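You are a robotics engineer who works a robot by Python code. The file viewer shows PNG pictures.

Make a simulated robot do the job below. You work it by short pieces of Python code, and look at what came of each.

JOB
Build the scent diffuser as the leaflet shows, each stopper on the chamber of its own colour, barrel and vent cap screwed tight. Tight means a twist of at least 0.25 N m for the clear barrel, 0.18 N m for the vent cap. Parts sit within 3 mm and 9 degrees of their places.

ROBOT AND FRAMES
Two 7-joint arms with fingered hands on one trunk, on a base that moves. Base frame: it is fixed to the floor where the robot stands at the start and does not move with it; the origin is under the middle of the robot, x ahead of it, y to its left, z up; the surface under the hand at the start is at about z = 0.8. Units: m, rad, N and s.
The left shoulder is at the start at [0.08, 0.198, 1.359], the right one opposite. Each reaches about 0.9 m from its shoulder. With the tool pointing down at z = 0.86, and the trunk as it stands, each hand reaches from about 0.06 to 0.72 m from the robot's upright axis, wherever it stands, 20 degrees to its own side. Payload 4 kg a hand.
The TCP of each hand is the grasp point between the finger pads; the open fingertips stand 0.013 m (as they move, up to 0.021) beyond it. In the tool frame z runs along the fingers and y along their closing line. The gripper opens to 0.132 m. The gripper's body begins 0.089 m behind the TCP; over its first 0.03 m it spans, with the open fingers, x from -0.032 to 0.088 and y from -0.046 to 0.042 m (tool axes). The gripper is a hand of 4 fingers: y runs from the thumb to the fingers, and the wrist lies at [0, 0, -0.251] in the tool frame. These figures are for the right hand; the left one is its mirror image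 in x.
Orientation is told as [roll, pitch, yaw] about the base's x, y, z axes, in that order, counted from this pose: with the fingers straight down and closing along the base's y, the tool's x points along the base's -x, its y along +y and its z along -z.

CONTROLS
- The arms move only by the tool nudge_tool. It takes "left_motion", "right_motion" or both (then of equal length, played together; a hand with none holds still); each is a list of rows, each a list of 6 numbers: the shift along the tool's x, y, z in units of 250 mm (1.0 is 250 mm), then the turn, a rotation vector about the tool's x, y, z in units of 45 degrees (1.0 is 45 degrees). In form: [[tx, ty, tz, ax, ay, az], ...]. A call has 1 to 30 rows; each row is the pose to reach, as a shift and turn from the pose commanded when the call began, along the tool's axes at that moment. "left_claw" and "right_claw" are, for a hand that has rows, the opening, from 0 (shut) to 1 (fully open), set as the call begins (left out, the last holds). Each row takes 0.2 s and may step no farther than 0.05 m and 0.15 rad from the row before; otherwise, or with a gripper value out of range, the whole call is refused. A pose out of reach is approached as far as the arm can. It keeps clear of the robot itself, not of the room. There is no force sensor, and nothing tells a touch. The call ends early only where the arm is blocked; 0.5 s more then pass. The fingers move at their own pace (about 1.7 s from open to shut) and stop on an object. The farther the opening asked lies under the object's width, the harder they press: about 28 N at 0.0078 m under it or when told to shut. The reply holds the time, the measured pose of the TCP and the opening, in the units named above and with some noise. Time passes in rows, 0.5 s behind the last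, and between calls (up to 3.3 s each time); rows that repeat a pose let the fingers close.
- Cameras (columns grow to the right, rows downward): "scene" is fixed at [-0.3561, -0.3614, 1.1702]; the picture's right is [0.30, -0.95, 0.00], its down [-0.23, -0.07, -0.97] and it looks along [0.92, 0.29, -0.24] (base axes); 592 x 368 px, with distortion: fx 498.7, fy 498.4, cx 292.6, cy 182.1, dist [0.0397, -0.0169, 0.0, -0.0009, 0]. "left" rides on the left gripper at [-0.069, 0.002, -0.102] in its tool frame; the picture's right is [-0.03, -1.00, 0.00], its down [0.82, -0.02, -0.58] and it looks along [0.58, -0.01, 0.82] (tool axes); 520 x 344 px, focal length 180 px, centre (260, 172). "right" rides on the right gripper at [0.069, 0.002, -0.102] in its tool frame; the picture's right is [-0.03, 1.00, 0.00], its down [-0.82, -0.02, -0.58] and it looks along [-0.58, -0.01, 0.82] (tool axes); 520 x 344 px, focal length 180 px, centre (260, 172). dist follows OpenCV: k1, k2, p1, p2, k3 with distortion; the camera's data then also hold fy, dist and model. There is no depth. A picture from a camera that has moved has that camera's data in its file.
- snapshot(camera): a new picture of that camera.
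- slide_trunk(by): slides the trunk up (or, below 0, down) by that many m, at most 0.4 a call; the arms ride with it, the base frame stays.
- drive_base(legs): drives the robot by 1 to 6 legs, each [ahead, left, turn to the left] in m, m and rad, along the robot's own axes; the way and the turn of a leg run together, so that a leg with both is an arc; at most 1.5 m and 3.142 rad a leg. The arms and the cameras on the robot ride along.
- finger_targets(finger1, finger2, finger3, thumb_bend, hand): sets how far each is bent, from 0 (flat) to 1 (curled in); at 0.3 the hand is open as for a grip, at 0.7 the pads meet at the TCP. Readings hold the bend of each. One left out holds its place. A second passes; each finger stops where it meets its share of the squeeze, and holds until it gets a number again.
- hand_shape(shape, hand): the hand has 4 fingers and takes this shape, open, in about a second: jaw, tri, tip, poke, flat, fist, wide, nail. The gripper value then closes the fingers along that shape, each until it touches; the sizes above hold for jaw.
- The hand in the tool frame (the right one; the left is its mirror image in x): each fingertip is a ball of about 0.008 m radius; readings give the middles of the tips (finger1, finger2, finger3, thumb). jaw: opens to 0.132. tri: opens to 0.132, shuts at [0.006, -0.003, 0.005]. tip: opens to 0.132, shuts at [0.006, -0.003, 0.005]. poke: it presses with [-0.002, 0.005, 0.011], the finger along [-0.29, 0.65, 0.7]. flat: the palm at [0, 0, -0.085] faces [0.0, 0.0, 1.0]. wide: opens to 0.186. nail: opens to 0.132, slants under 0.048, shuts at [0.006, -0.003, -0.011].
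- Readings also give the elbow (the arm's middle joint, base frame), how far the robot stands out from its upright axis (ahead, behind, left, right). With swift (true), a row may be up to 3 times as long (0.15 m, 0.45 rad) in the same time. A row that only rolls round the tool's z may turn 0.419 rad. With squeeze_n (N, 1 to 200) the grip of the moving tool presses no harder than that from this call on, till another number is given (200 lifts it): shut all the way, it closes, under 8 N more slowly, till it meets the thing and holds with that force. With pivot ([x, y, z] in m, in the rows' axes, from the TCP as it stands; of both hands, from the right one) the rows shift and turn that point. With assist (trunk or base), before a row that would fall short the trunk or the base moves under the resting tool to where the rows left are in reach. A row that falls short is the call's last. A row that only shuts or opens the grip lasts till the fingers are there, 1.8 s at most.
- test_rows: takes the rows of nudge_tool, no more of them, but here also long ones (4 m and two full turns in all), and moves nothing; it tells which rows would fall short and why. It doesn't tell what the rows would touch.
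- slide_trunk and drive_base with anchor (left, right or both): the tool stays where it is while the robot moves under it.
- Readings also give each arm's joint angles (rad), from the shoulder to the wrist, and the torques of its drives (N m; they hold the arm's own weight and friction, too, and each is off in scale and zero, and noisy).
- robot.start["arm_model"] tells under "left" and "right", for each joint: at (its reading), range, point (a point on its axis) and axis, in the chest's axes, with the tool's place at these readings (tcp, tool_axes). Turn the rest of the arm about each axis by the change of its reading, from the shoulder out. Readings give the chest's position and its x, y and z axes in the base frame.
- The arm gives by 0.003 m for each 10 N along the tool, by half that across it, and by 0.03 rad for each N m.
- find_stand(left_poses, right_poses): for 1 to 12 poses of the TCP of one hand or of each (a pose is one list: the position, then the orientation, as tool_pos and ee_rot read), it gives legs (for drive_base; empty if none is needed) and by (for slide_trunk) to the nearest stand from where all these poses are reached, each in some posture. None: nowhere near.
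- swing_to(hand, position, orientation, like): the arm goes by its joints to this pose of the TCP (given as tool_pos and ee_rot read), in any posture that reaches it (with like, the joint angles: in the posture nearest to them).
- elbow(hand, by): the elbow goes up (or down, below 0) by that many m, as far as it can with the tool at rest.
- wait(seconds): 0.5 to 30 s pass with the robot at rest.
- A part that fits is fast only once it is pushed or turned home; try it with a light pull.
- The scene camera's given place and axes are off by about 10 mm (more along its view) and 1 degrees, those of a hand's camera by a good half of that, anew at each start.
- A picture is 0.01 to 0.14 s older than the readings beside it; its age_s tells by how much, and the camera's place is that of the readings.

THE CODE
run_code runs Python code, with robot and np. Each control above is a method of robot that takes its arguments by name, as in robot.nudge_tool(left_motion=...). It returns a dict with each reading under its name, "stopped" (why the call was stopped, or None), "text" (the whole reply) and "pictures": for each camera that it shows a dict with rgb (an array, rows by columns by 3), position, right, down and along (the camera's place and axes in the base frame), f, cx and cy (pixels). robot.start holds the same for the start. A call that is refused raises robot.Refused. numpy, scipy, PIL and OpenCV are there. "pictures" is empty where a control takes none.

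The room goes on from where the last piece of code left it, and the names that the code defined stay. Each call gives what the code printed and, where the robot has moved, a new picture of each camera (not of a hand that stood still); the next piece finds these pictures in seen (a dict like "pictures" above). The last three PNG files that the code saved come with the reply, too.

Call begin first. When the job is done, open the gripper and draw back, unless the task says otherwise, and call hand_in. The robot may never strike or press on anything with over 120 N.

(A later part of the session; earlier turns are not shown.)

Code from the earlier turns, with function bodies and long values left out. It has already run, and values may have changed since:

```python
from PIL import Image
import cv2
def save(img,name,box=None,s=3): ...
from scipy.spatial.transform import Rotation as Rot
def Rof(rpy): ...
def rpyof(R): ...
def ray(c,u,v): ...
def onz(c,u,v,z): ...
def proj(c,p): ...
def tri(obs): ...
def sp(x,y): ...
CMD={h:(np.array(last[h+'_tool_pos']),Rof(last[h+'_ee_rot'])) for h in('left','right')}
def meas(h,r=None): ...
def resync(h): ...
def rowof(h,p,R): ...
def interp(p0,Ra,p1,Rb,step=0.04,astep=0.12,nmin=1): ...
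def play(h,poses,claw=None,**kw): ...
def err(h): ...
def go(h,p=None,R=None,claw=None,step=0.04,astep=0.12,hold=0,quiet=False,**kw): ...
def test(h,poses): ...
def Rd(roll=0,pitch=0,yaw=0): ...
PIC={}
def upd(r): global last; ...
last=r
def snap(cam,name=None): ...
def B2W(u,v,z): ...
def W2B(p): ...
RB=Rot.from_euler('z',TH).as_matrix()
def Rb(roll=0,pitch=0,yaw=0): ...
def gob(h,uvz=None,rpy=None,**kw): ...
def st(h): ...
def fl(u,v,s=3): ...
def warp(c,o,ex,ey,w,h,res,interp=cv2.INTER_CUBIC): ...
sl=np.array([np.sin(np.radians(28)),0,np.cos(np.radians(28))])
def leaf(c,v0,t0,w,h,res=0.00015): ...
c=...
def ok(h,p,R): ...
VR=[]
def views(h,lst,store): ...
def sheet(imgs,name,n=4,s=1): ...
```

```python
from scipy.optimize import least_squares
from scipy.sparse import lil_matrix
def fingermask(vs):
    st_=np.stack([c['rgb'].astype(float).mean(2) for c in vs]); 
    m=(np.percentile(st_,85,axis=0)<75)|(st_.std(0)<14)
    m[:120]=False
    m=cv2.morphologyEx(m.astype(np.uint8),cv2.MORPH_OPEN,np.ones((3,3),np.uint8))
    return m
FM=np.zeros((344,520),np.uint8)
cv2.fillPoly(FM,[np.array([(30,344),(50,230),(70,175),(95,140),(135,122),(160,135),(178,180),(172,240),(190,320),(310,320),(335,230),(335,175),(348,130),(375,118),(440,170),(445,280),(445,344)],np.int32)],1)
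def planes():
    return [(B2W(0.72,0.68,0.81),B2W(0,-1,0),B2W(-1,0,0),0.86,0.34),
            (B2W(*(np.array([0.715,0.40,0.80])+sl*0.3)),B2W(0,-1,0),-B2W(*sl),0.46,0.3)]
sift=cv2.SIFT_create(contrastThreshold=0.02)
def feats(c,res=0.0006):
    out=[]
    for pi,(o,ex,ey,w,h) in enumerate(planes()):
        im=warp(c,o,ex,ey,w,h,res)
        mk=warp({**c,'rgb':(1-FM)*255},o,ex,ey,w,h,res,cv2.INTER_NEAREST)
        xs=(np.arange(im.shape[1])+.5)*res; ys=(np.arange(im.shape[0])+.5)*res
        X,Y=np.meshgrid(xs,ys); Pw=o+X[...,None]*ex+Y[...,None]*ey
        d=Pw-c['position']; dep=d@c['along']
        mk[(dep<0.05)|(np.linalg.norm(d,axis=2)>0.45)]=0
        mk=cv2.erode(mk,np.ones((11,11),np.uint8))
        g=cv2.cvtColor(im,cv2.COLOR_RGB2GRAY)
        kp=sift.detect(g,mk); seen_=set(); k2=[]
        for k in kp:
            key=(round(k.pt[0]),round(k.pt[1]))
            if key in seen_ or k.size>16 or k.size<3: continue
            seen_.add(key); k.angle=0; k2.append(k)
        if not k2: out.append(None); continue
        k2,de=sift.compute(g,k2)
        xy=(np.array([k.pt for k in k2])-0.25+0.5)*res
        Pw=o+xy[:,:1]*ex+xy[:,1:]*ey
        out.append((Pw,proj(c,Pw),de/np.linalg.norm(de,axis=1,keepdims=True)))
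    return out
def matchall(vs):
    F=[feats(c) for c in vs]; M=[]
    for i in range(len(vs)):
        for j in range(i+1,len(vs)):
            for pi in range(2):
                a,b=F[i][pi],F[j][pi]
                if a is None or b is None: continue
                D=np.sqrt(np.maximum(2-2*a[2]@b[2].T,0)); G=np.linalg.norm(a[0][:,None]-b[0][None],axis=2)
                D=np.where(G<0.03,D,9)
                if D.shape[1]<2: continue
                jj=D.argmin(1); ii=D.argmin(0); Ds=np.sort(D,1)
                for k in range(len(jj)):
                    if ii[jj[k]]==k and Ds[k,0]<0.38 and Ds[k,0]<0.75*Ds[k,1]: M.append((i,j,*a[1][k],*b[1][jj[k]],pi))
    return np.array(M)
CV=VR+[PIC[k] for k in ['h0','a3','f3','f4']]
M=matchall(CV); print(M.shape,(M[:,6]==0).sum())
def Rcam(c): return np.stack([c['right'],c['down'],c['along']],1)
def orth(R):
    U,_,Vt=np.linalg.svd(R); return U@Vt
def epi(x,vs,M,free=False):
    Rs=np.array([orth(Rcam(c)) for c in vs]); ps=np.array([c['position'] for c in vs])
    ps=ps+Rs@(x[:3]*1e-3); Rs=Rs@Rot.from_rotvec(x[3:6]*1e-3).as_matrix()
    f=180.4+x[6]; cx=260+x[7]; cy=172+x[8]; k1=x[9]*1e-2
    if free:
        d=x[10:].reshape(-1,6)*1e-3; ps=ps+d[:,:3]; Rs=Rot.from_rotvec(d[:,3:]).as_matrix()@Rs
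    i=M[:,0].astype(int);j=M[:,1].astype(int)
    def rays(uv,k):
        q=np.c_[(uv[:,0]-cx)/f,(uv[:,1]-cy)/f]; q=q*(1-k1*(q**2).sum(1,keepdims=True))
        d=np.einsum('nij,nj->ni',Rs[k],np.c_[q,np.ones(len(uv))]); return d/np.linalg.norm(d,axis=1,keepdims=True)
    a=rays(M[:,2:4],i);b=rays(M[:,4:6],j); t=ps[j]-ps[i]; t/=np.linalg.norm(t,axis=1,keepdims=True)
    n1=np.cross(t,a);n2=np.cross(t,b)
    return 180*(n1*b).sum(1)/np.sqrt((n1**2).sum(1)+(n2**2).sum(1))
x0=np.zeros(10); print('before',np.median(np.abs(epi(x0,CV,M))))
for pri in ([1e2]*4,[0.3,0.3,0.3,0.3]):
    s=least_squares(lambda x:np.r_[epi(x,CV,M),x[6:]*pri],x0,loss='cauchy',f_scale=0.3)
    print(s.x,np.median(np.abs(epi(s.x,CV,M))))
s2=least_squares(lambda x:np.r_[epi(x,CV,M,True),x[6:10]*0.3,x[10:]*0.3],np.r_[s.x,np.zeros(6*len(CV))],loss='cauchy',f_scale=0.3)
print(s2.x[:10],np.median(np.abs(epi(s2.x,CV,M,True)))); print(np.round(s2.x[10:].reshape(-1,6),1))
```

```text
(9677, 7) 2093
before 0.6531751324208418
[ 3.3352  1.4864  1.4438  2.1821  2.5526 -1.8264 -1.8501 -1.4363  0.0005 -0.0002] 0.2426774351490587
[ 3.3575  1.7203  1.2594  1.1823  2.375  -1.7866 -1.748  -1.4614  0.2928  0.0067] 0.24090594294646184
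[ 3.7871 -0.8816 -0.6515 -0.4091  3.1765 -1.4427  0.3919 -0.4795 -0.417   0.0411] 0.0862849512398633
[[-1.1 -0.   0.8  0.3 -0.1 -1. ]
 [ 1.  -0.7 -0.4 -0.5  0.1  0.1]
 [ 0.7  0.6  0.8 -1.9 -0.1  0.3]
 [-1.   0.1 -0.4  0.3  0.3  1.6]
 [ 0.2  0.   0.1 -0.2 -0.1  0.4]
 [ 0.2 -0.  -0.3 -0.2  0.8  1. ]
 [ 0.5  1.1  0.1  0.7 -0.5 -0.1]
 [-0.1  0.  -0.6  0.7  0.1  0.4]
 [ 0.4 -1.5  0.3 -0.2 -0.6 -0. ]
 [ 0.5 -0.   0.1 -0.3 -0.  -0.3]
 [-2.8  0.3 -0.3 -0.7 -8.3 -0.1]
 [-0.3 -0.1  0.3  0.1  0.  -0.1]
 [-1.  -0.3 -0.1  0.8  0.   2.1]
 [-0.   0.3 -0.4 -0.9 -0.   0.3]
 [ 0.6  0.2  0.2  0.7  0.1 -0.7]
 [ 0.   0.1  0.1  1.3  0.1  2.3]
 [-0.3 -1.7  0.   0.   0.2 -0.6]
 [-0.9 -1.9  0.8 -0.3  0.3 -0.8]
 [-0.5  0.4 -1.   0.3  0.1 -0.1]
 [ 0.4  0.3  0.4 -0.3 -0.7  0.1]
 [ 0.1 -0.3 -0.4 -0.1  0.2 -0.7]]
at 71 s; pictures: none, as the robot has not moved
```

```python
import scipy.sparse as sps, scipy.sparse.linalg as spl
def skew(v):
    z=np.zeros(len(v)); return np.stack([np.stack([z,-v[:,2],v[:,1]],1),np.stack([v[:,2],z,-v[:,0]],1),np.stack([-v[:,1],v[:,0],z],1)],1)
def matchpair(a,b,gate=0.03,th=0.38):
    if a is None or b is None or len(a[0])<2 or len(b[0])<2: return []
    D=np.sqrt(np.maximum(2-2*a[2]@b[2].T,0)); G=np.linalg.norm(a[0][:,None]-b[0][None],axis=2)
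    D=np.where(G<gate,D,9); jj=D.argmin(1); ii=D.argmin(0); Ds=np.partition(D,1,axis=1)
    k=np.arange(len(jj)); g=(ii[jj]==k)&(Ds[:,0]<th)&(Ds[:,0]<0.75*Ds[:,1])
    return list(zip(k[g],jj[g]))
HE={'right':np.array([3.8,-0.5,-0.3,0,3.0,-1.5]),'left':np.zeros(6)}   # mm, mrad in camera axes
def setpose(c,p,R):
    c['position']=p; c['right'],c['down'],c['along']=R.T
def raw(c,h='right'):
    if 'raw' not in c: c['raw']=(np.array(c['position']),orth(Rcam(c))); c['hand']=h
    return c['raw']
def prior(c):
    p,R=c['raw']; x=HE[c['hand']]*1e-3
    return p+R@x[:3],R@Rot.from_rotvec(x[3:]).as_matrix()
def build(vs):
    for c in vs:
        if 'F' not in c: c['F']=feats(c)
    par={}
    def find(a):
        while par.setdefault(a,a)!=a: par[a]=par[par[a]]; a=par[a]
        return a
    for i,a in enumerate(vs):
        for j in range(i+1,len(vs)):
            b=vs[j]; t=b['position']-a['position']
            if np.linalg.norm(t)<0.003: continue
            t=t/np.linalg.norm(t)
            for pi in range(2):
                for k,l in matchpair(a['F'][pi],b['F'][pi]):
                    da=ray(a,*a['F'][pi][1][k])[1]; db=ray(b,*b['F'][pi][1][l])[1]
                    n1=np.cross(t,da);n2=np.cross(t,db)
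                    if abs(180*n1@db/np.sqrt(n1@n1+n2@n2))<0.9: par[find((i,pi,k))]=find((j,pi,l))
    T={}
    for a in list(par): T.setdefault(find(a),[]).append(a)
    tr=[];X=[]
    for t in T.values():
        if len(t)<3 or len({a[0] for a in t})<len(t): continue
        p,e=tri([(vs[i],*vs[i]['F'][pi][1][k]) for i,pi,k in t])
        ds=np.array([(p-vs[i]['position'])/np.linalg.norm(p-vs[i]['position']) for i,_,_ in t])
        if np.abs(e).max()<2.5 and (ds@ds.T).min()<0.98: tr.append(t);X.append(p)
    return tr,np.array(X)
def BA(vs,tr,X,it=8,sp=0.8e-3,sr=1.0e-3,spx=0.3,fixed=()):
    nv=len(vs); X=X.copy()
    oi=np.array([a[0] for t in tr for a in t]); oj=np.array([j for j,t in enumerate(tr) for a in t]); uv=np.array([vs[i]['F'][pi][1][k] for t in tr for i,pi,k in t])
    for _ in range(it):
        ps=np.array([c['position'] for c in vs]); Rs=np.array([Rcam(c) for c in vs])
        q=np.einsum('nji,nj->ni',Rs[oi],X[oj]-ps[oi]); r=np.c_[260+180.4*q[:,0]/q[:,2],172+180.4*q[:,1]/q[:,2]]-uv+PP0
        Jq=np.zeros((len(q),2,3)); Jq[:,0,0]=Jq[:,1,1]=180.4/q[:,2]; Jq[:,:,2]=-180.4*q[:,:2]/q[:,2:]**2
        JX=Jq@Rs[oi].transpose(0,2,1); Jr=Jq@skew(q)
        w=1/spx/np.sqrt(1+(r**2).sum(1)/0.3**2)
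        n=len(q); N=6*nv+12+3*len(X)
        rows=np.repeat(np.arange(2*n),9); cols=np.repeat(np.c_[6*oi[:,None]+np.arange(6),6*nv+12+3*oj[:,None]+np.arange(3)],2,axis=0).ravel()
        J=sps.csr_matrix(((np.concatenate([-JX,Jr,JX],2)*w[:,None,None]).ravel(),(rows,cols)),shape=(2*n,N)); rr=(r*w[:,None]).ravel()
        Jp=np.zeros((6*nv+12,6*nv+12)); rp=np.zeros(6*nv+12)
        for i,c in enumerate(vs):
            p0,R0_=prior(c); hh=6*nv+(6 if c['hand']=='left' else 0)
            rp[6*i:6*i+3]=(ps[i]-p0)/sp; rp[6*i+3:6*i+6]=Rot.from_matrix(R0_.T@Rs[i]).as_rotvec()/sr
            Jp[6*i:6*i+3,6*i:6*i+3]=np.eye(3)/sp; Jp[6*i+3:6*i+6,6*i+3:6*i+6]=np.eye(3)/sr
            Jp[6*i:6*i+3,hh:hh+3]=-c['raw'][1]/sp; Jp[6*i+3:6*i+6,hh+3:hh+6]=-np.eye(3)/sr
        for k,h in enumerate(('right','left')):
            sg=np.array([4,4,4,8,8,8])*1e-3; ix=6*nv+6*k+np.arange(6); Jp[ix,ix]=1/sg; rp[ix]=HE[h]*1e-3/sg
        Jp=sps.hstack([sps.csr_matrix(Jp),sps.csr_matrix((len(rp),3*len(X)))])
        A=sps.vstack([J,Jp]).tocsc(); d=spl.spsolve((A.T@A+1e-3*sps.eye(N)).tocsc(),-A.T@np.r_[rr,rp])
        for i,c in enumerate(vs): setpose(c,ps[i]+d[6*i:6*i+3],Rs[i]@Rot.from_rotvec(d[6*i+3:6*i+6]).as_matrix())
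        HE['right']=HE['right']+d[6*nv:6*nv+6]*1e3; HE['left']=HE['left']+d[6*nv+6:6*nv+12]*1e3
        X+=d[6*nv+12:].reshape(-1,3)
    e=np.linalg.norm(r,axis=1)
    print('tracks',len(X),'median px',np.median(e),'HE',HE)
    return X,e,oi,oj
PP0=np.zeros(2)
for c in CV: raw(c); setpose(c,*prior(c))
tr,X=build(CV); X,e,oi,oj=BA(CV,tr,X)
for i,c in enumerate(CV):
    p0,Rp=prior(c); print(i,(oi==i).sum(),np.round(np.median(e[oi==i]),2) if (oi==i).any() else '',np.round((c['position']-p0)*1e3,1),np.round(Rot.from_matrix(Rp.T@Rcam(c)).as_rotvec()*1e3,1))
```

```text
tracks 937 median px 0.12777168532115818 HE {'right': array([ 4.4813, -0.1566, -0.4293, -0.8823,  3.2463, -1.6655]), 'left': array([0., 0., 0., 0., 0., 0.])}
0 146 0.17 [-1.2 -0.   0.8] [0.1 0.4 1. ]
1 62 0.1 [ 0.8 -0.6 -0.5] [-0.  -0.2 -0.4]
2 220 0.11 [0.7 0.8 0.7] [-1.5 -0.  -0.8]
3 110 0.13 [-0.7  0.5 -0.7] [-0.2  0.  -0.7]
4 396 0.14 [ 0.5  0.2 -0.1] [-0.5  0.2  0.1]
5 491 0.13 [ 0.4  0.2 -0.1] [ 1.   0.4 -0.6]
6 323 0.14 [0.4 1.5 0.2] [-0.6 -0.1  0.9]
7 88 0.18 [-0.1  0.2 -0.7] [-0.2  0.4 -0.2]
8 44 0.17 [ 0.3 -1.3  0.4] [ 0.3 -0.9  0.1]
9 31 0.22 [ 0.6 -0.   0.3] [ 0.2 -0.1 -0.1]
10 32 0.19 [-0.4  0.4 -0.3] [-0.2 -0.1 -0.6]
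11 41 0.11 [-0.1 -0.   0.4] [ 0.4  0.5 -0.5]
12 80 0.1 [-0.9  0.   0. ] [ 0.6  0.6 -0.5]
13 251 0.13 [ 0.1  0.1 -0.4] [ 0.7  0.5 -0.7]
14 237 0.12 [0.6 0.4 0.1] [ 0.3 -0.4  1.5]
15 349 0.12 [0.3 0.5 0.1] [ 0.6  1.5 -0. ]
16 81 0.11 [-0.2 -1.5 -0.2] [-0.2 -0.8  0.9]
17 200 0.13 [-1.  -1.7  0.8] [ 0.3 -0.3  0.4]
18 518 0.14 [-0.4  0.7 -0.6] [ 0.3 -0.4  0.3]
19 170 0.09 [0.3 0.2 0.4] [-0.8 -0.9  0.1]
20 211 0.09 [ 0.1 -0.4 -0.5] [-0.4 -0.2 -0.1]
at 71 s; pictures: none, as the robot has not moved
```

```python
MAP={}
def setmap(vs,tr,X,e,oj):
    good=np.array([np.median(e[oj==j])<0.35 for j in range(len(X))])
    for pi in range(2):
        ent=[(vs[i]['F'][pi][0][k],vs[i]['F'][pi][2][k],j) for j,t in enumerate(tr) if good[j] for i,p_,k in t if p_==pi]
        MAP[pi]=(np.array([a[0] for a in ent]),np.array([a[1] for a in ent]),np.array([a[2] for a in ent]))
    MAP['X']=X
setmap(CV,tr,X,e,oj)
def loc(c,verbose=True,sp=0.8e-3,sr=1e-3):
    p0,Rp=prior(c); setpose(c,p0,Rp)
    if 'F' not in c: c['F']=feats(c)
    XX=[];UV=[]
    for pi in range(2):
        a=c['F'][pi]
        if a is None: continue
        D=np.sqrt(np.maximum(2-2*a[2]@MAP[pi][1].T,0)); pr=proj(c,MAP['X'])[MAP[pi][2]]
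        G=np.linalg.norm(a[1][:,None]-pr[None],axis=2); D=np.where(G<6,D,9)
        jj=D.argmin(1); g=D.min(1)<0.4
        XX+=list(MAP['X'][MAP[pi][2][jj[g]]]);UV+=list(a[1][g])
    if len(XX)<3:
        if verbose: print('loc: no features'); 
        c['nin']=0; return c
    XX=np.array(XX);UV=np.array(UV); x=np.zeros(6)
    def res(x):
        setpose(c,p0+x[:3]*1e-3,Rp@Rot.from_rotvec(x[3:]*1e-3).as_matrix()); return proj(c,XX)-UV
    for sc in (2,1,0.5,0.3,0.3,0.3):
        r=res(x); w=1/np.sqrt(1+(r**2).sum(1)/sc**2)/max(sc,0.3)*((r**2).sum(1)<(5*sc)**2)
        x=least_squares(lambda x:np.r_[(res(x)*w[:,None]).ravel(),x[:3]*1e-3/sp,x[3:]*1e-3/sr],x).x
    r=np.linalg.norm(res(x),axis=1); c['nin']=int((r<0.6).sum())
    if verbose: print('loc',c['hand'],'n',len(r),'inl',c['nin'],'med',np.round(np.median(r),2),'shift',np.round(RB.T@x[:3],1),np.round(x[3:],1))
    return c
def snap(cam,name=None,localize=True,verbose=True):
    r=robot.snapshot(camera=cam); c=r['pictures'][cam]
    if cam!='scene':
        c['tcp']=meas(cam); c['cmd']=CMD[cam]; c['tips']=np.array(last[cam+'_fingertips']); raw(c,cam); setpose(c,*prior(c))
        if localize: loc(c,verbose)
    if name: PIC[name]=c
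    return c
def top(c,uc,vc,z,du,dv,res=0.0002,grid=True,img=None):
    im=warp(c,B2W(uc+du/2,vc+dv/2,z),B2W(0,-1,0),B2W(-1,0,0),dv,du,res,cv2.INTER_LANCZOS4) if img is None else img
    im=np.ascontiguousarray(im)
    if grid:
        stp=0.01 if max(du,dv)>0.05 else 0.005
        for u in np.arange(np.ceil((uc-du/2)/stp)*stp,uc+du/2,stp):
            y=int(round((uc+du/2-u)/res-.5)); cv2.line(im,(0,y),(10,y),(255,0,255),1); cv2.putText(im,'%d'%round(u*1000),(12,y+4),0,0.4,(255,0,255),1)
        for v in np.arange(np.ceil((vc-dv/2)/stp)*stp,vc+dv/2,stp):
            x=int(round((vc+dv/2-v)/res-.5)); cv2.line(im,(x,0),(x,10),(255,0,255),1); cv2.putText(im,'%d'%round(v*1000),(x-12,22),0,0.4,(255,0,255),1)
    return im
gob('right',(0.56,0.22,0.97),(0,0,0))
ims=[]
for sh in ['tip','nail','tri','poke']:
    r=upd(robot.hand_shape(shape=sh,hand='right')); print(sh,r['right_grip_width'],r['right_bend'],r['right_fingertips'])
    for cl in ([0.3,0.1] if sh!='poke' else []):
        go('right',claw=cl,hold=6,quiet=True); print('  ',cl,last['right_grip_width'],last['right_bend'],last['right_fingertips'])
        c=snap('right',localize=False); ims.append(c['rgb'][::-1,::-1])
    if sh=='poke': c=snap('right',localize=False); ims.append(c['rgb'][::-1,::-1])
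sheet(ims,'a.png',3,1.2)
```

```text
right uvz [0.5588 0.2195 0.9703] rpy [ 0.  -0.1 -0.1] w 0.1318 err mm [-1.2 -0.5  0.3] deg [-0.  -0.1 -0.1] q [-0.46  0.06  0.75  1.2   1.99  2.7   0.87]
tip 0.1318 [0.3, 0.3, 0.3, 0.3] [[0.0174, 0.0742, 0.0053], [-0.0179, 0.0744, 0.0054], [-0.0177, -0.0741, 0.0045], [0.0184, -0.0746, 0.0054]]
   0.3 0.0388 [0.58, 0.58, 0.58, 0.58] [[0.0184, 0.0274, 0.0051], [-0.0179, 0.027, 0.0048], [-0.0176, -0.0269, 0.0043], [0.0186, -0.0276, 0.0045]]
   0.1 0.013 [0.66, 0.66, 0.66, 0.66] [[0.0178, 0.0145, 0.0048], [-0.0179, 0.015, 0.0055], [-0.0179, -0.0149, 0.0067], [0.0175, -0.0145, 0.0056]]
nail 0.1254 [0.3, 0.31, 0.31, 0.32] [[0.0177, 0.0725, 0.005], [-0.0178, 0.073, 0.0062], [-0.018, -0.0735, 0.0055], [0.0181, -0.0735, 0.0057]]
   0.3 0.0374 [0.63, 0.62, 0.62, 0.46] [[0.0179, 0.0273, -0.0109], [-0.0181, 0.0282, -0.0106], [-0.0183, -0.0273, -0.0108], [0.018, -0.0281, -0.0112]]
   0.1 0.0125 [0.72, 0.71, 0.71, 0.56] [[0.018, 0.0139, -0.0107], [-0.0182, 0.0145, -0.011], [-0.0177, -0.0158, -0.0107], [0.0175, -0.0137, -0.0112]]
tri 0.1264 [0.31, 0.31, 0.31, 0.32] [[0.0184, 0.0732, 0.0065], [-0.0174, 0.0729, 0.0053], [-0.0176, -0.0731, 0.0059], [0.0174, -0.0718, 0.0064]]
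   0.3 0.0386 [0.58, 0.58, 0.58, 0.58] [[0.0184, 0.0283, 0.0048], [-0.0174, 0.0276, 0.0059], [-0.0187, -0.0281, 0.0064], [0.0189, -0.0278, 0.0049]]
   0.1 0.0129 [0.66, 0.67, 0.67, 0.66] [[0.0177, 0.0138, 0.0054], [-0.0176, 0.0144, 0.0048], [-0.018, -0.0137, 0.0051], [0.0179, -0.0147, 0.004]]
poke 0.0001 [0.81, 0.81, 0.81, 0.31] [[0.0173, 0.0105, -0.032], [-0.0179, 0.0091, -0.0324], [-0.0189, -0.0079, -0.0316], [0.0016, 0.002, 0.0051]]
at 94 s; pictures: scene, right, a.png
```

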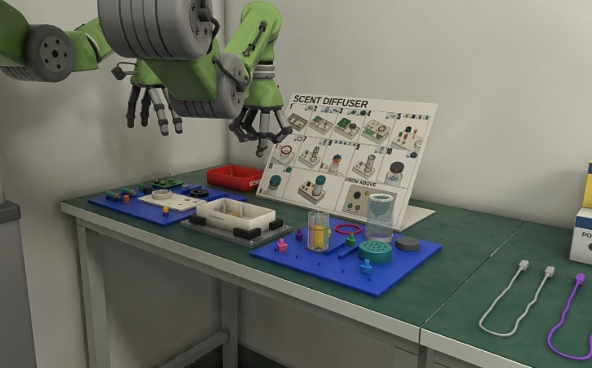

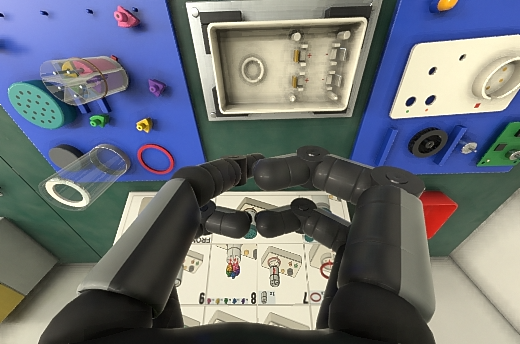

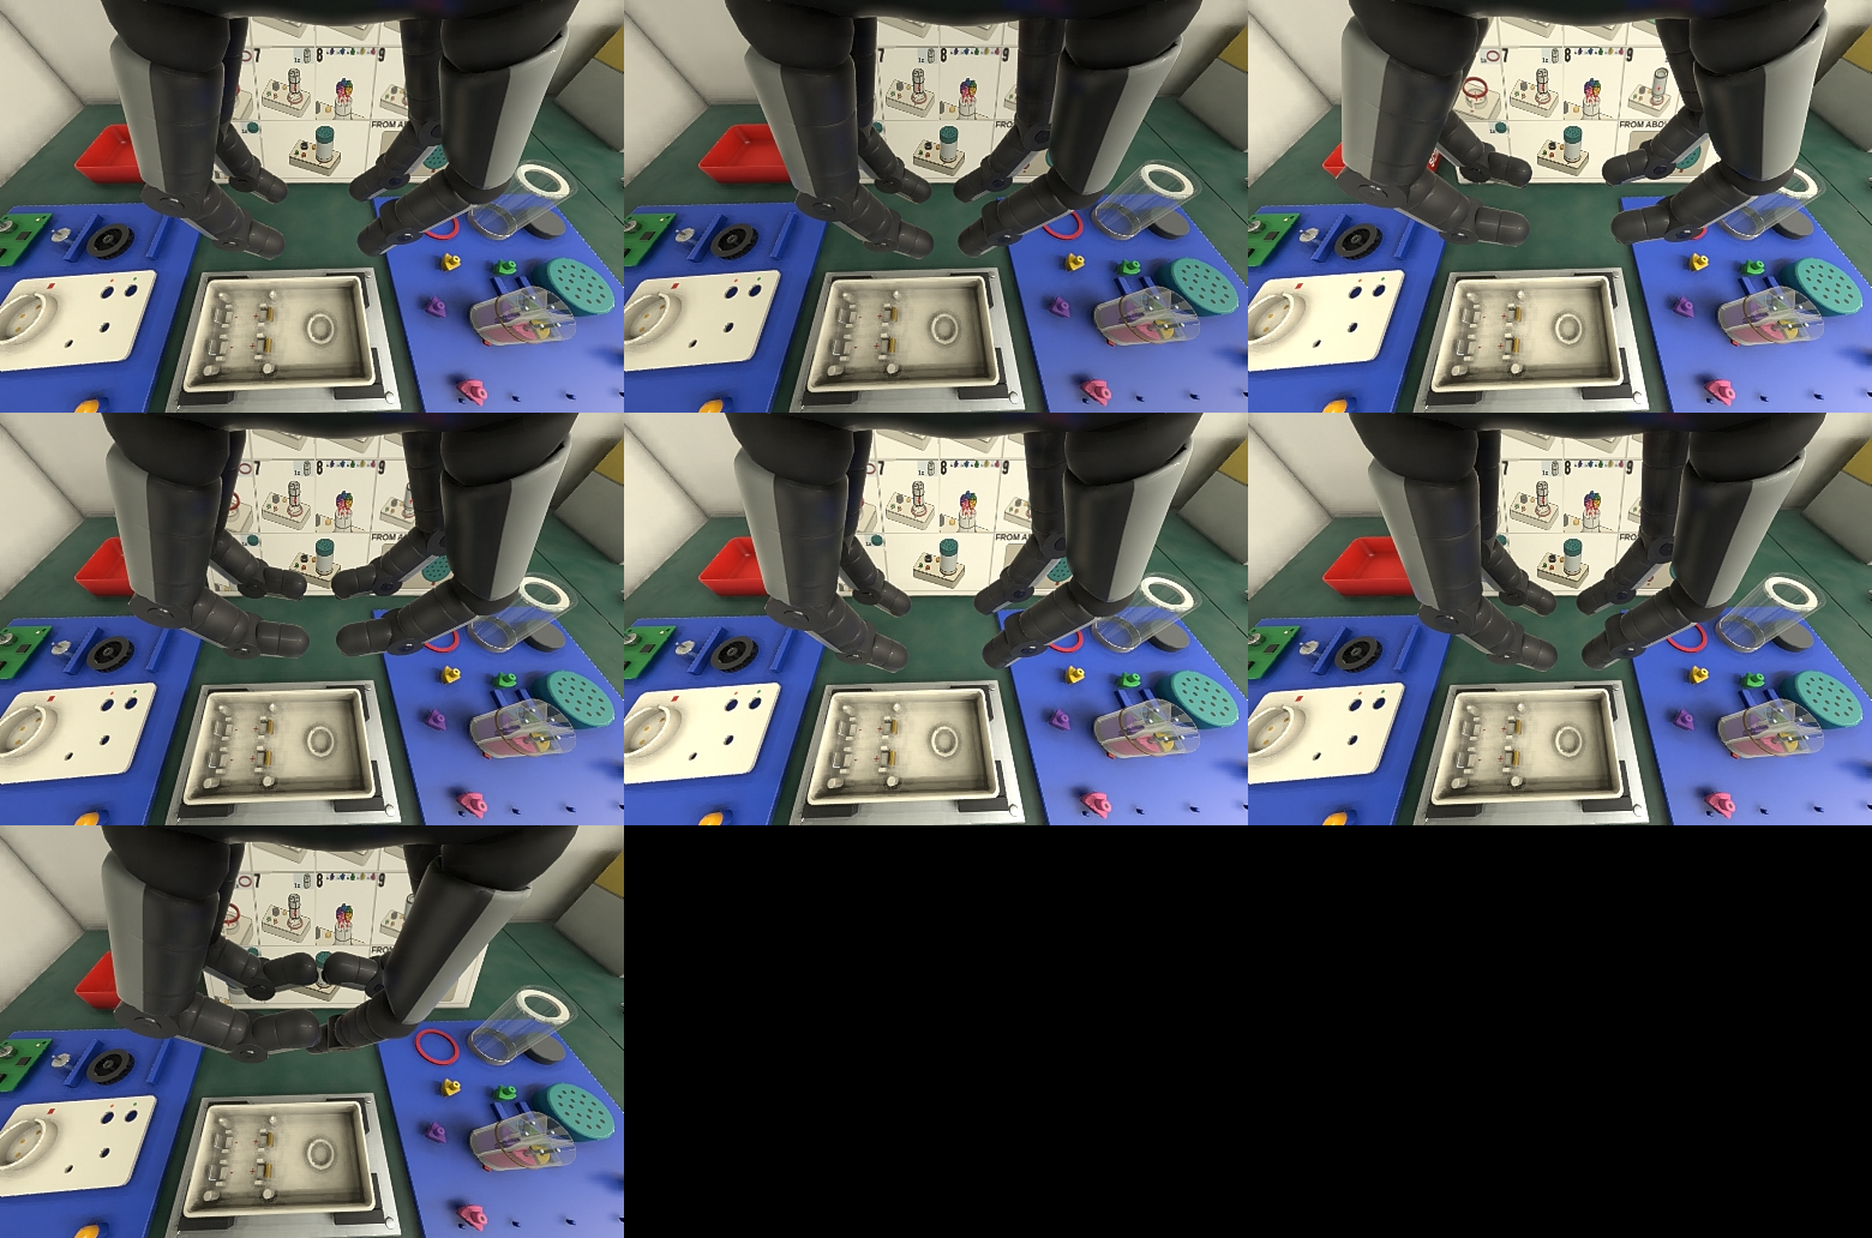

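```python
upd(robot.hand_shape(shape='jaw',hand='right'))
VH=[]
views('right',[((0.55,0.26,0.885),(0,10,0)),((0.57,0.28,0.885),(0,0,0)),((0.55,0.21,0.885),(0,10,0)),((0.53,0.30,0.885),(0,0,90)),((0.53,0.25,0.885),(0,0,90)),((0.49,0.27,0.885),(0,0,180)),((0.53,0.27,0.90),(0,0,90)),((0.53,0.25,0.885),(0,0,0)),((0.53,0.24,0.885),(0,0,-90))],VH)
ims=[top(c,0.53,0.24,0.82,0.13,0.19,0.0003) for c in VH]
sheet(ims[:9],'a.png',3,1)
```

```text
loc right n 34 inl 27 med 0.3 shift [-0.2 -0.5 -0.1] [ 0.1 -0.2 -0. ]
loc right n 55 inl 36 med 0.39 shift [-0.5  1.3 -1.3] [ 0.   0.2 -0.5]
loc right n 28 inl 21 med 0.28 shift [-0.4  0.1 -0.5] [0.5 0.4 0. ]
loc right n 14 inl 9 med 0.48 shift [-0.1 -0.9 -0.8] [ 0.3  0.1 -0.2]
loc right n 10 inl 8 med 0.19 shift [ 0.1 -0.5  0.6] [ 0.1 -0.3 -0.4]
loc right n 5 inl 2 med 0.84 shift [-0.1  0.5  0.1] [-0.  -0.5 -0.1]
loc right n 20 inl 15 med 0.29 shift [ 0.2 -0.5  0. ] [ 0.2 -0.4 -0.2]
loc right n 46 inl 29 med 0.47 shift [-0.6  0.8 -0.6] [ 0.   0.2 -0.1]
loc right n 56 inl 41 med 0.4 shift [ 1.1 -0.2 -0.2] [0.7 0.2 0.3]
right uvz [0.5289 0.2381 0.8856] rpy [  0.2  -0.1 -90.1] w 0.1308 err mm [-1.1 -1.9  0.6] deg [-0.1 -0.2 -0.1] q [-0.53  0.18  0.24  1.48  2.21  2.43  2.73]
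at 121 s; pictures: scene, right, a.png
```

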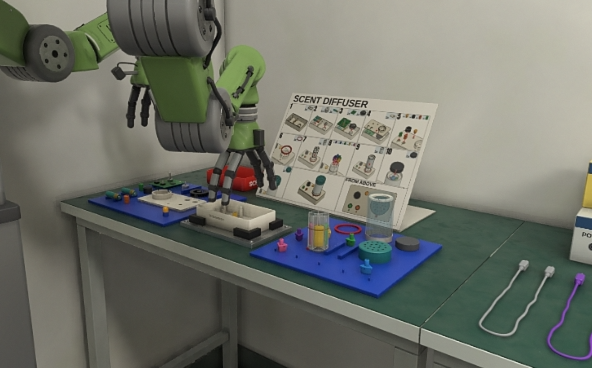

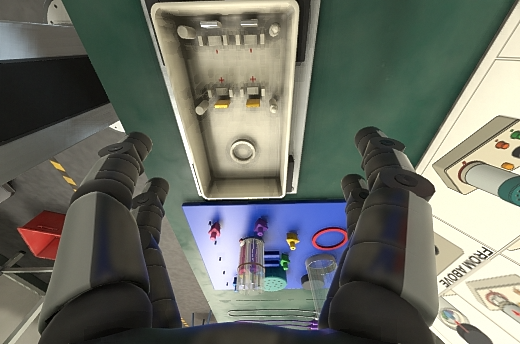

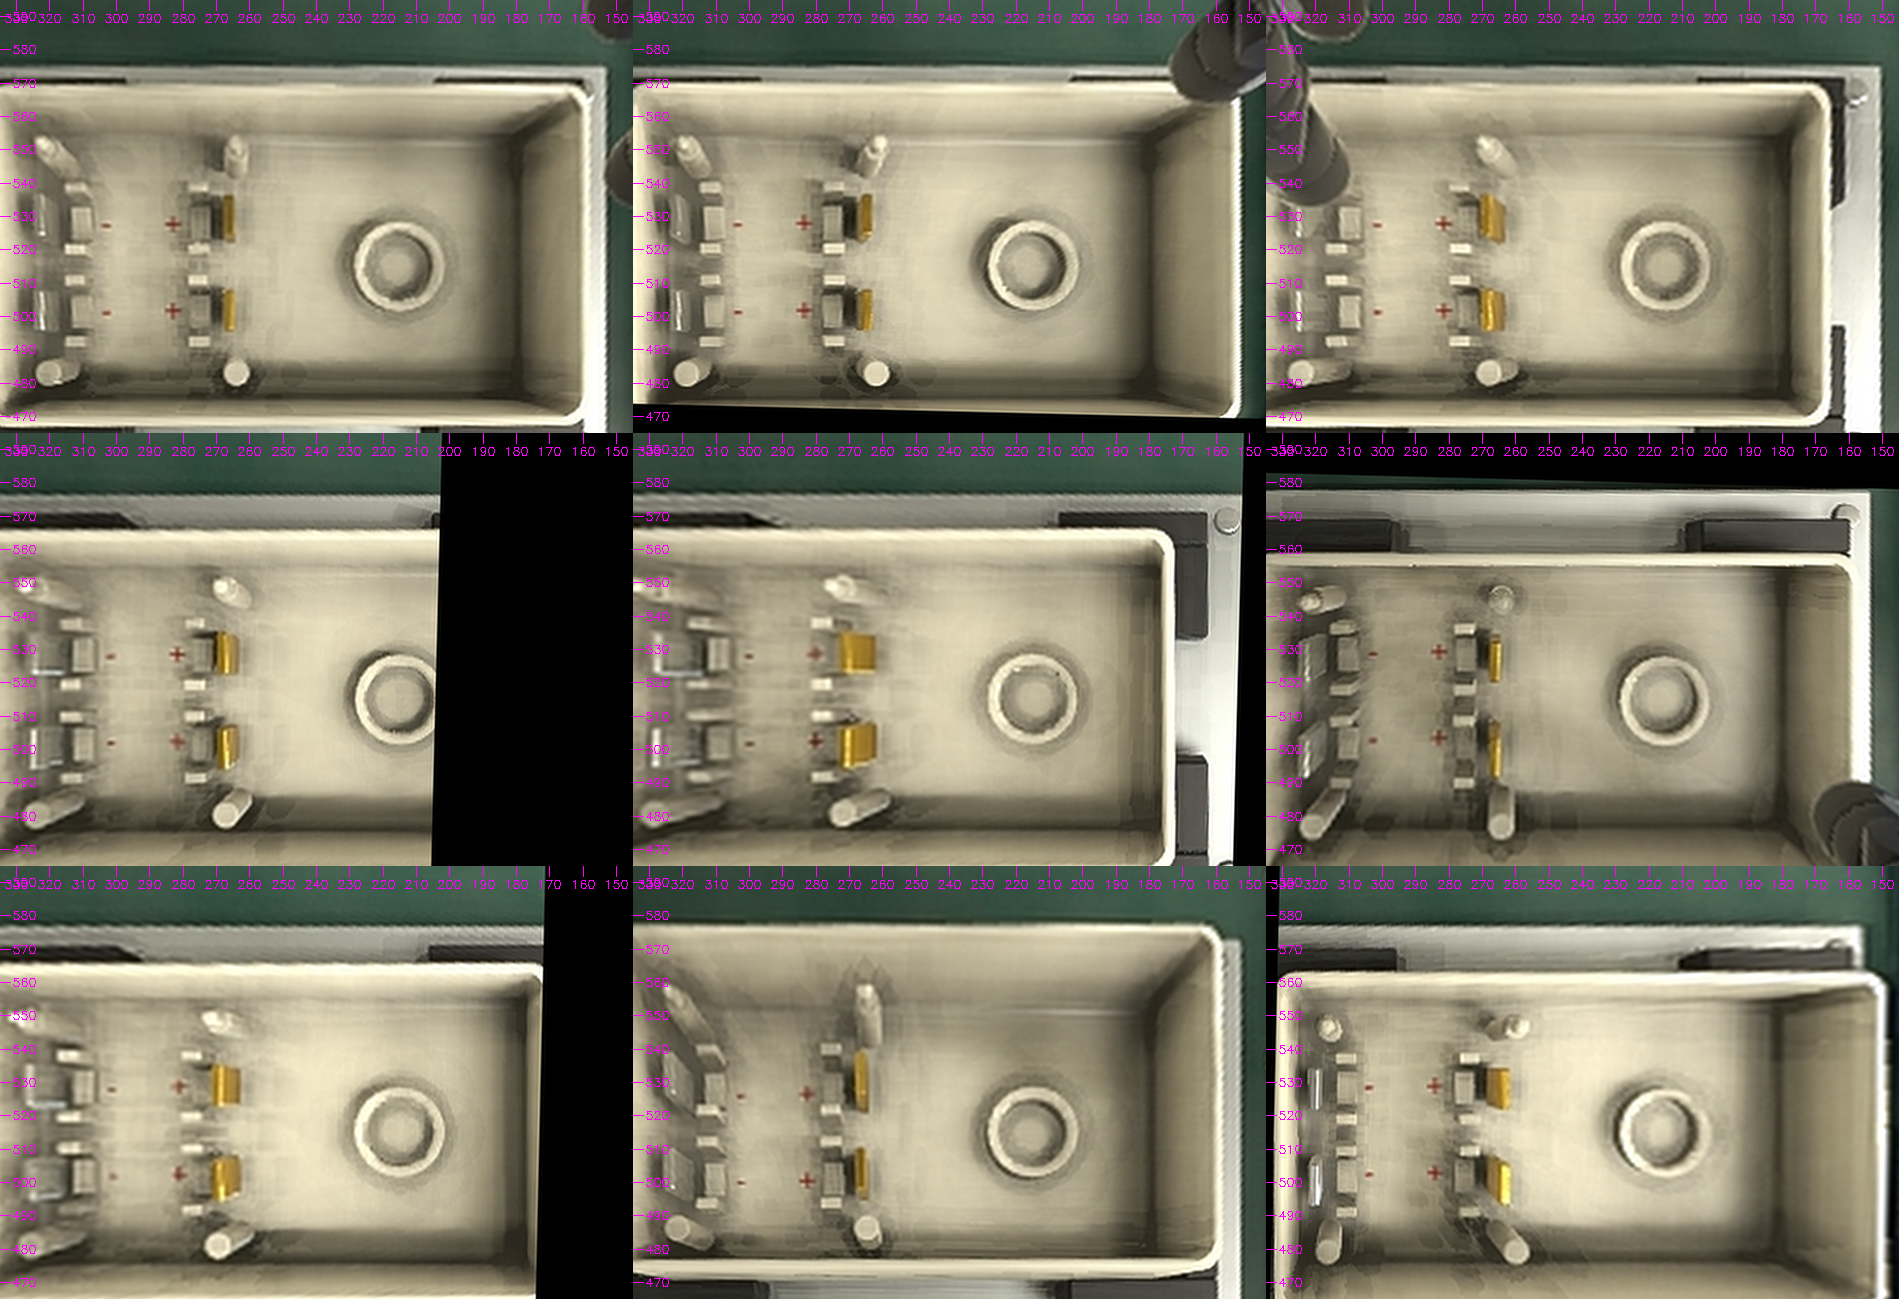

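```python
CV=CV+VH
tr,X=build(CV); X,e,oi,oj=BA(CV,tr,X); setmap(CV,tr,X,e,oj)
for i,c in enumerate(CV):
    if i<21: continue
    p0,Rp=prior(c); print(i,(oi==i).sum(),np.round(np.median(e[oi==i]),2) if (oi==i).any() else '',np.round((c['position']-p0)*1e3,1),np.round(Rot.from_matrix(Rp.T@Rcam(c)).as_rotvec()*1e3,1))
def vis(c,p,m=4,fm=True):
    if (p-c['position'])@c['along']<0.03: return False
    u,v=proj(c,p)
    return m<u<520-m and m<v<344-m and not(fm and FM[int(v),int(u)])
def focus(vs,u,v,zs,d=0.012,res=0.0003,maxd=0.22):
    p=B2W(u,v,np.mean(zs)); use=[c for c in vs if vis(c,p,10) and np.linalg.norm(c['position']-p)<maxd]
    sc=[]
    for z in zs:
        A=np.array([top(c,u,v,z,d,d,res,False).astype(float) for c in use]); A=A-A.mean((1,2),keepdims=True); A=A.reshape(len(use),-1); A/=np.linalg.norm(A,axis=1,keepdims=True)
        sc.append((A@A.T).mean())
    return zs[int(np.argmax(sc))],round(max(sc),2),len(use)
def comp(vs,u,v,z,du,dv,res=0.0002,maxd=0.22,grid=True):
    p=B2W(u,v,z); use=[c for c in vs if vis(c,p,10) and np.linalg.norm(c['position']-p)<maxd]
    A=np.array([top(c,u,v,z,du,dv,res,False) for c in use]).astype(float)
    Mk=np.array([top({**c,'rgb':((1-FM)*255).astype(np.uint8)},u,v,z,du,dv,res,False)>250 for c in use])
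    A[~Mk]=np.nan
    return top(None,u,v,z,du,dv,res,grid,np.nan_to_num(np.nanmedian(A,0)).astype(np.uint8))
zs=np.arange(0.80,0.86,0.0005)
for n,(u,v,d) in dict(ring=(0.515,0.215,0.03),plus1=(0.528,0.2825,0.006),plus2=(0.502,0.2825,0.006),clipA=(0.5375,0.2755,0.008),clipB=(0.515,0.2755,0.012),clipC=(0.515,0.311,0.012),post1=(0.546,0.2645,0.008),post2=(0.484,0.2645,0.008),post3=(0.546,0.315,0.008),post4=(0.484,0.315,0.008),gold=(0.528,0.266,0.012),rim=(0.556,0.175,0.012),screw=(0.569,0.158,0.012),rim2=(0.474,0.325,0.012)).items():
    print(n,focus(VH,u,v,zs,d))
import warnings; warnings.filterwarnings('ignore')
sheet([comp(VH,0.515,0.25,z,0.11,0.18,0.0002) for z in (0.82,0.826,0.832,0.84)],'a.png',2,1)
```

```text
tracks 1084 median px 0.13539357914414718 HE {'right': array([ 4.6662, -0.2228, -0.4051, -0.7079,  2.9254, -1.8208]), 'left': array([0., 0., 0., 0., 0., 0.])}
21 69 0.12 [-0.2 -0.5  0.1] [ 0.6 -0.7 -0.2]
22 84 0.15 [-0.1  1.1 -1.2] [-0.2  0.5 -0.2]
23 62 0.14 [-0.3  0.1 -0.4] [ 0.5  0.  -0.1]
24 46 0.16 [-0.2 -0.8 -0.8] [ 0.   0.1 -0.1]
25 54 0.15 [-0.  -0.4  0.7] [ 0.4 -0.3 -0.2]
26 15 0.29 [0.2 0.4 0.6] [ 0.1 -0.5 -0. ]
27 52 0.22 [ 0.1 -0.4  0. ] [-0.1 -0.4  0.3]
28 69 0.18 [-0.1  0.9 -0.6] [-0.1 -0.1  0.1]
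29 71 0.13 [ 0.7 -0.8 -0. ] [ 0.6  0.4 -0.1]
ring (np.float64(0.8204999999999978), np.float64(0.77), 9)
plus1 (np.float64(0.8149999999999984), np.float64(0.84), 9)
plus2 (np.float64(0.8154999999999983), np.float64(0.84), 9)
clipA (np.float64(0.8259999999999972), np.float64(0.85), 9)
clipB (np.float64(0.8259999999999972), np.float64(0.74), 9)
clipC (np.float64(0.8259999999999972), np.float64(0.84), 9)
post1 (np.float64(0.8399999999999956), np.float64(0.75), 9)
post2 (np.float64(0.8349999999999962), np.float64(0.92), 9)
post3 (np.float64(0.8399999999999956), np.float64(0.79), 8)
post4 (np.float64(0.8349999999999962), np.float64(0.84), 9)
gold (np.float64(0.8159999999999983), np.float64(0.62), 9)
rim (np.float64(0.8464999999999949), np.float64(0.6), 6)
screw (np.float64(0.8164999999999982), np.float64(0.69), 3)
rim2 (np.float64(0.845499999999995), np.float64(0.77), 8)
at 121 s; pictures: a.png
```

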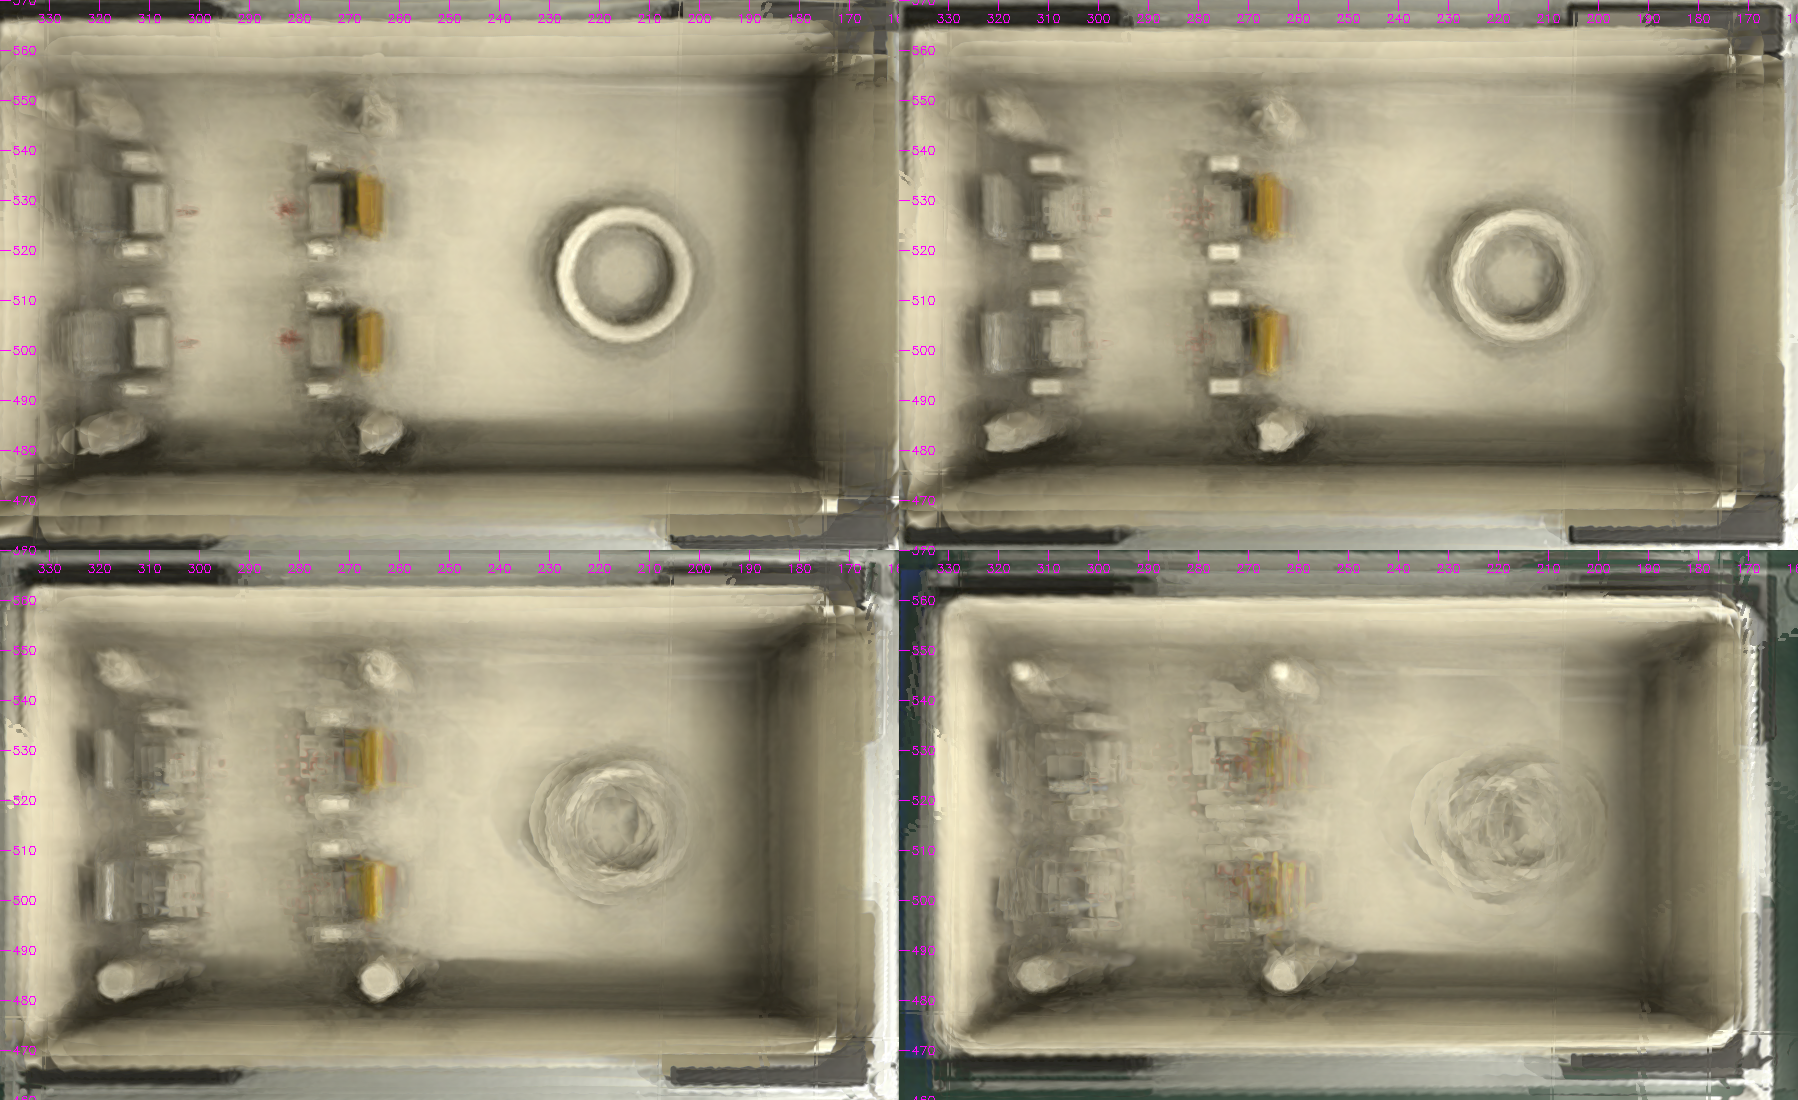

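```python
gob('right',(0.53,0.22,0.98),(0,0,-45),quiet=True)
gob('right',(0.53,0.02,1.0),(0,0,0))
VL=[]
def views(h,lst,store,**kw):
    for uvz,rpy in lst:
        p,R=B2W(*uvz),Rb(*rpy)
        if not ok(h,p,R): print(uvz,rpy); continue
        r=go(h,p,R,hold=1,quiet=True)
        if r.get('stopped'): break
        upd(robot.wait(seconds=0.6))
        store.append(snap(h,**kw))
    st(h)
views('left',[((0.57,0.50,0.94),(0,0,180)),((0.58,0.40,0.93),(0,0,180)),((0.58,0.30,0.93),(0,15,180)),((0.60,0.32,0.94),(0,20,150)),((0.56,0.33,0.92),(0,0,135)),((0.55,0.36,0.92),(0,0,90)),((0.57,0.46,0.92),(0,0,90)),((0.55,0.45,0.92),(0,0,45)),((0.57,0.45,0.92),(0,0,135)),((0.6,0.42,0.92),(0,0,225)),((0.56,0.42,0.92),(0,0,270)),((0.56,0.28,0.92),(0,0,270)),((0.56,0.26,0.92),(0,0,225)),((0.56,0.25,0.90),(0,0,180))],VL,localize=False)
sheet([c['rgb'] for c in VL],'a.png',4,0.9)
```

```text
right uvz [0.5272 0.0174 1.0005] rpy [-0.2 -0.1 -0.1] w 0.1308 err mm [-2.8 -2.6  0.5] deg [-0.2 -0.1 -0.1] q [ 0.   -0.44  1.36  1.1   1.98  2.71  0.4 ]
left uvz [0.5568 0.2507 0.8995] rpy [   0.1    0.2 -179.8] w 0.132 err mm [-3.2  0.7 -0.5] deg [-0.1 -0.2  0.2] q [-0.39  0.01  0.61  1.25  2.24  2.38  1.08]
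at 160 s; pictures: scene, right, left, a.png
```

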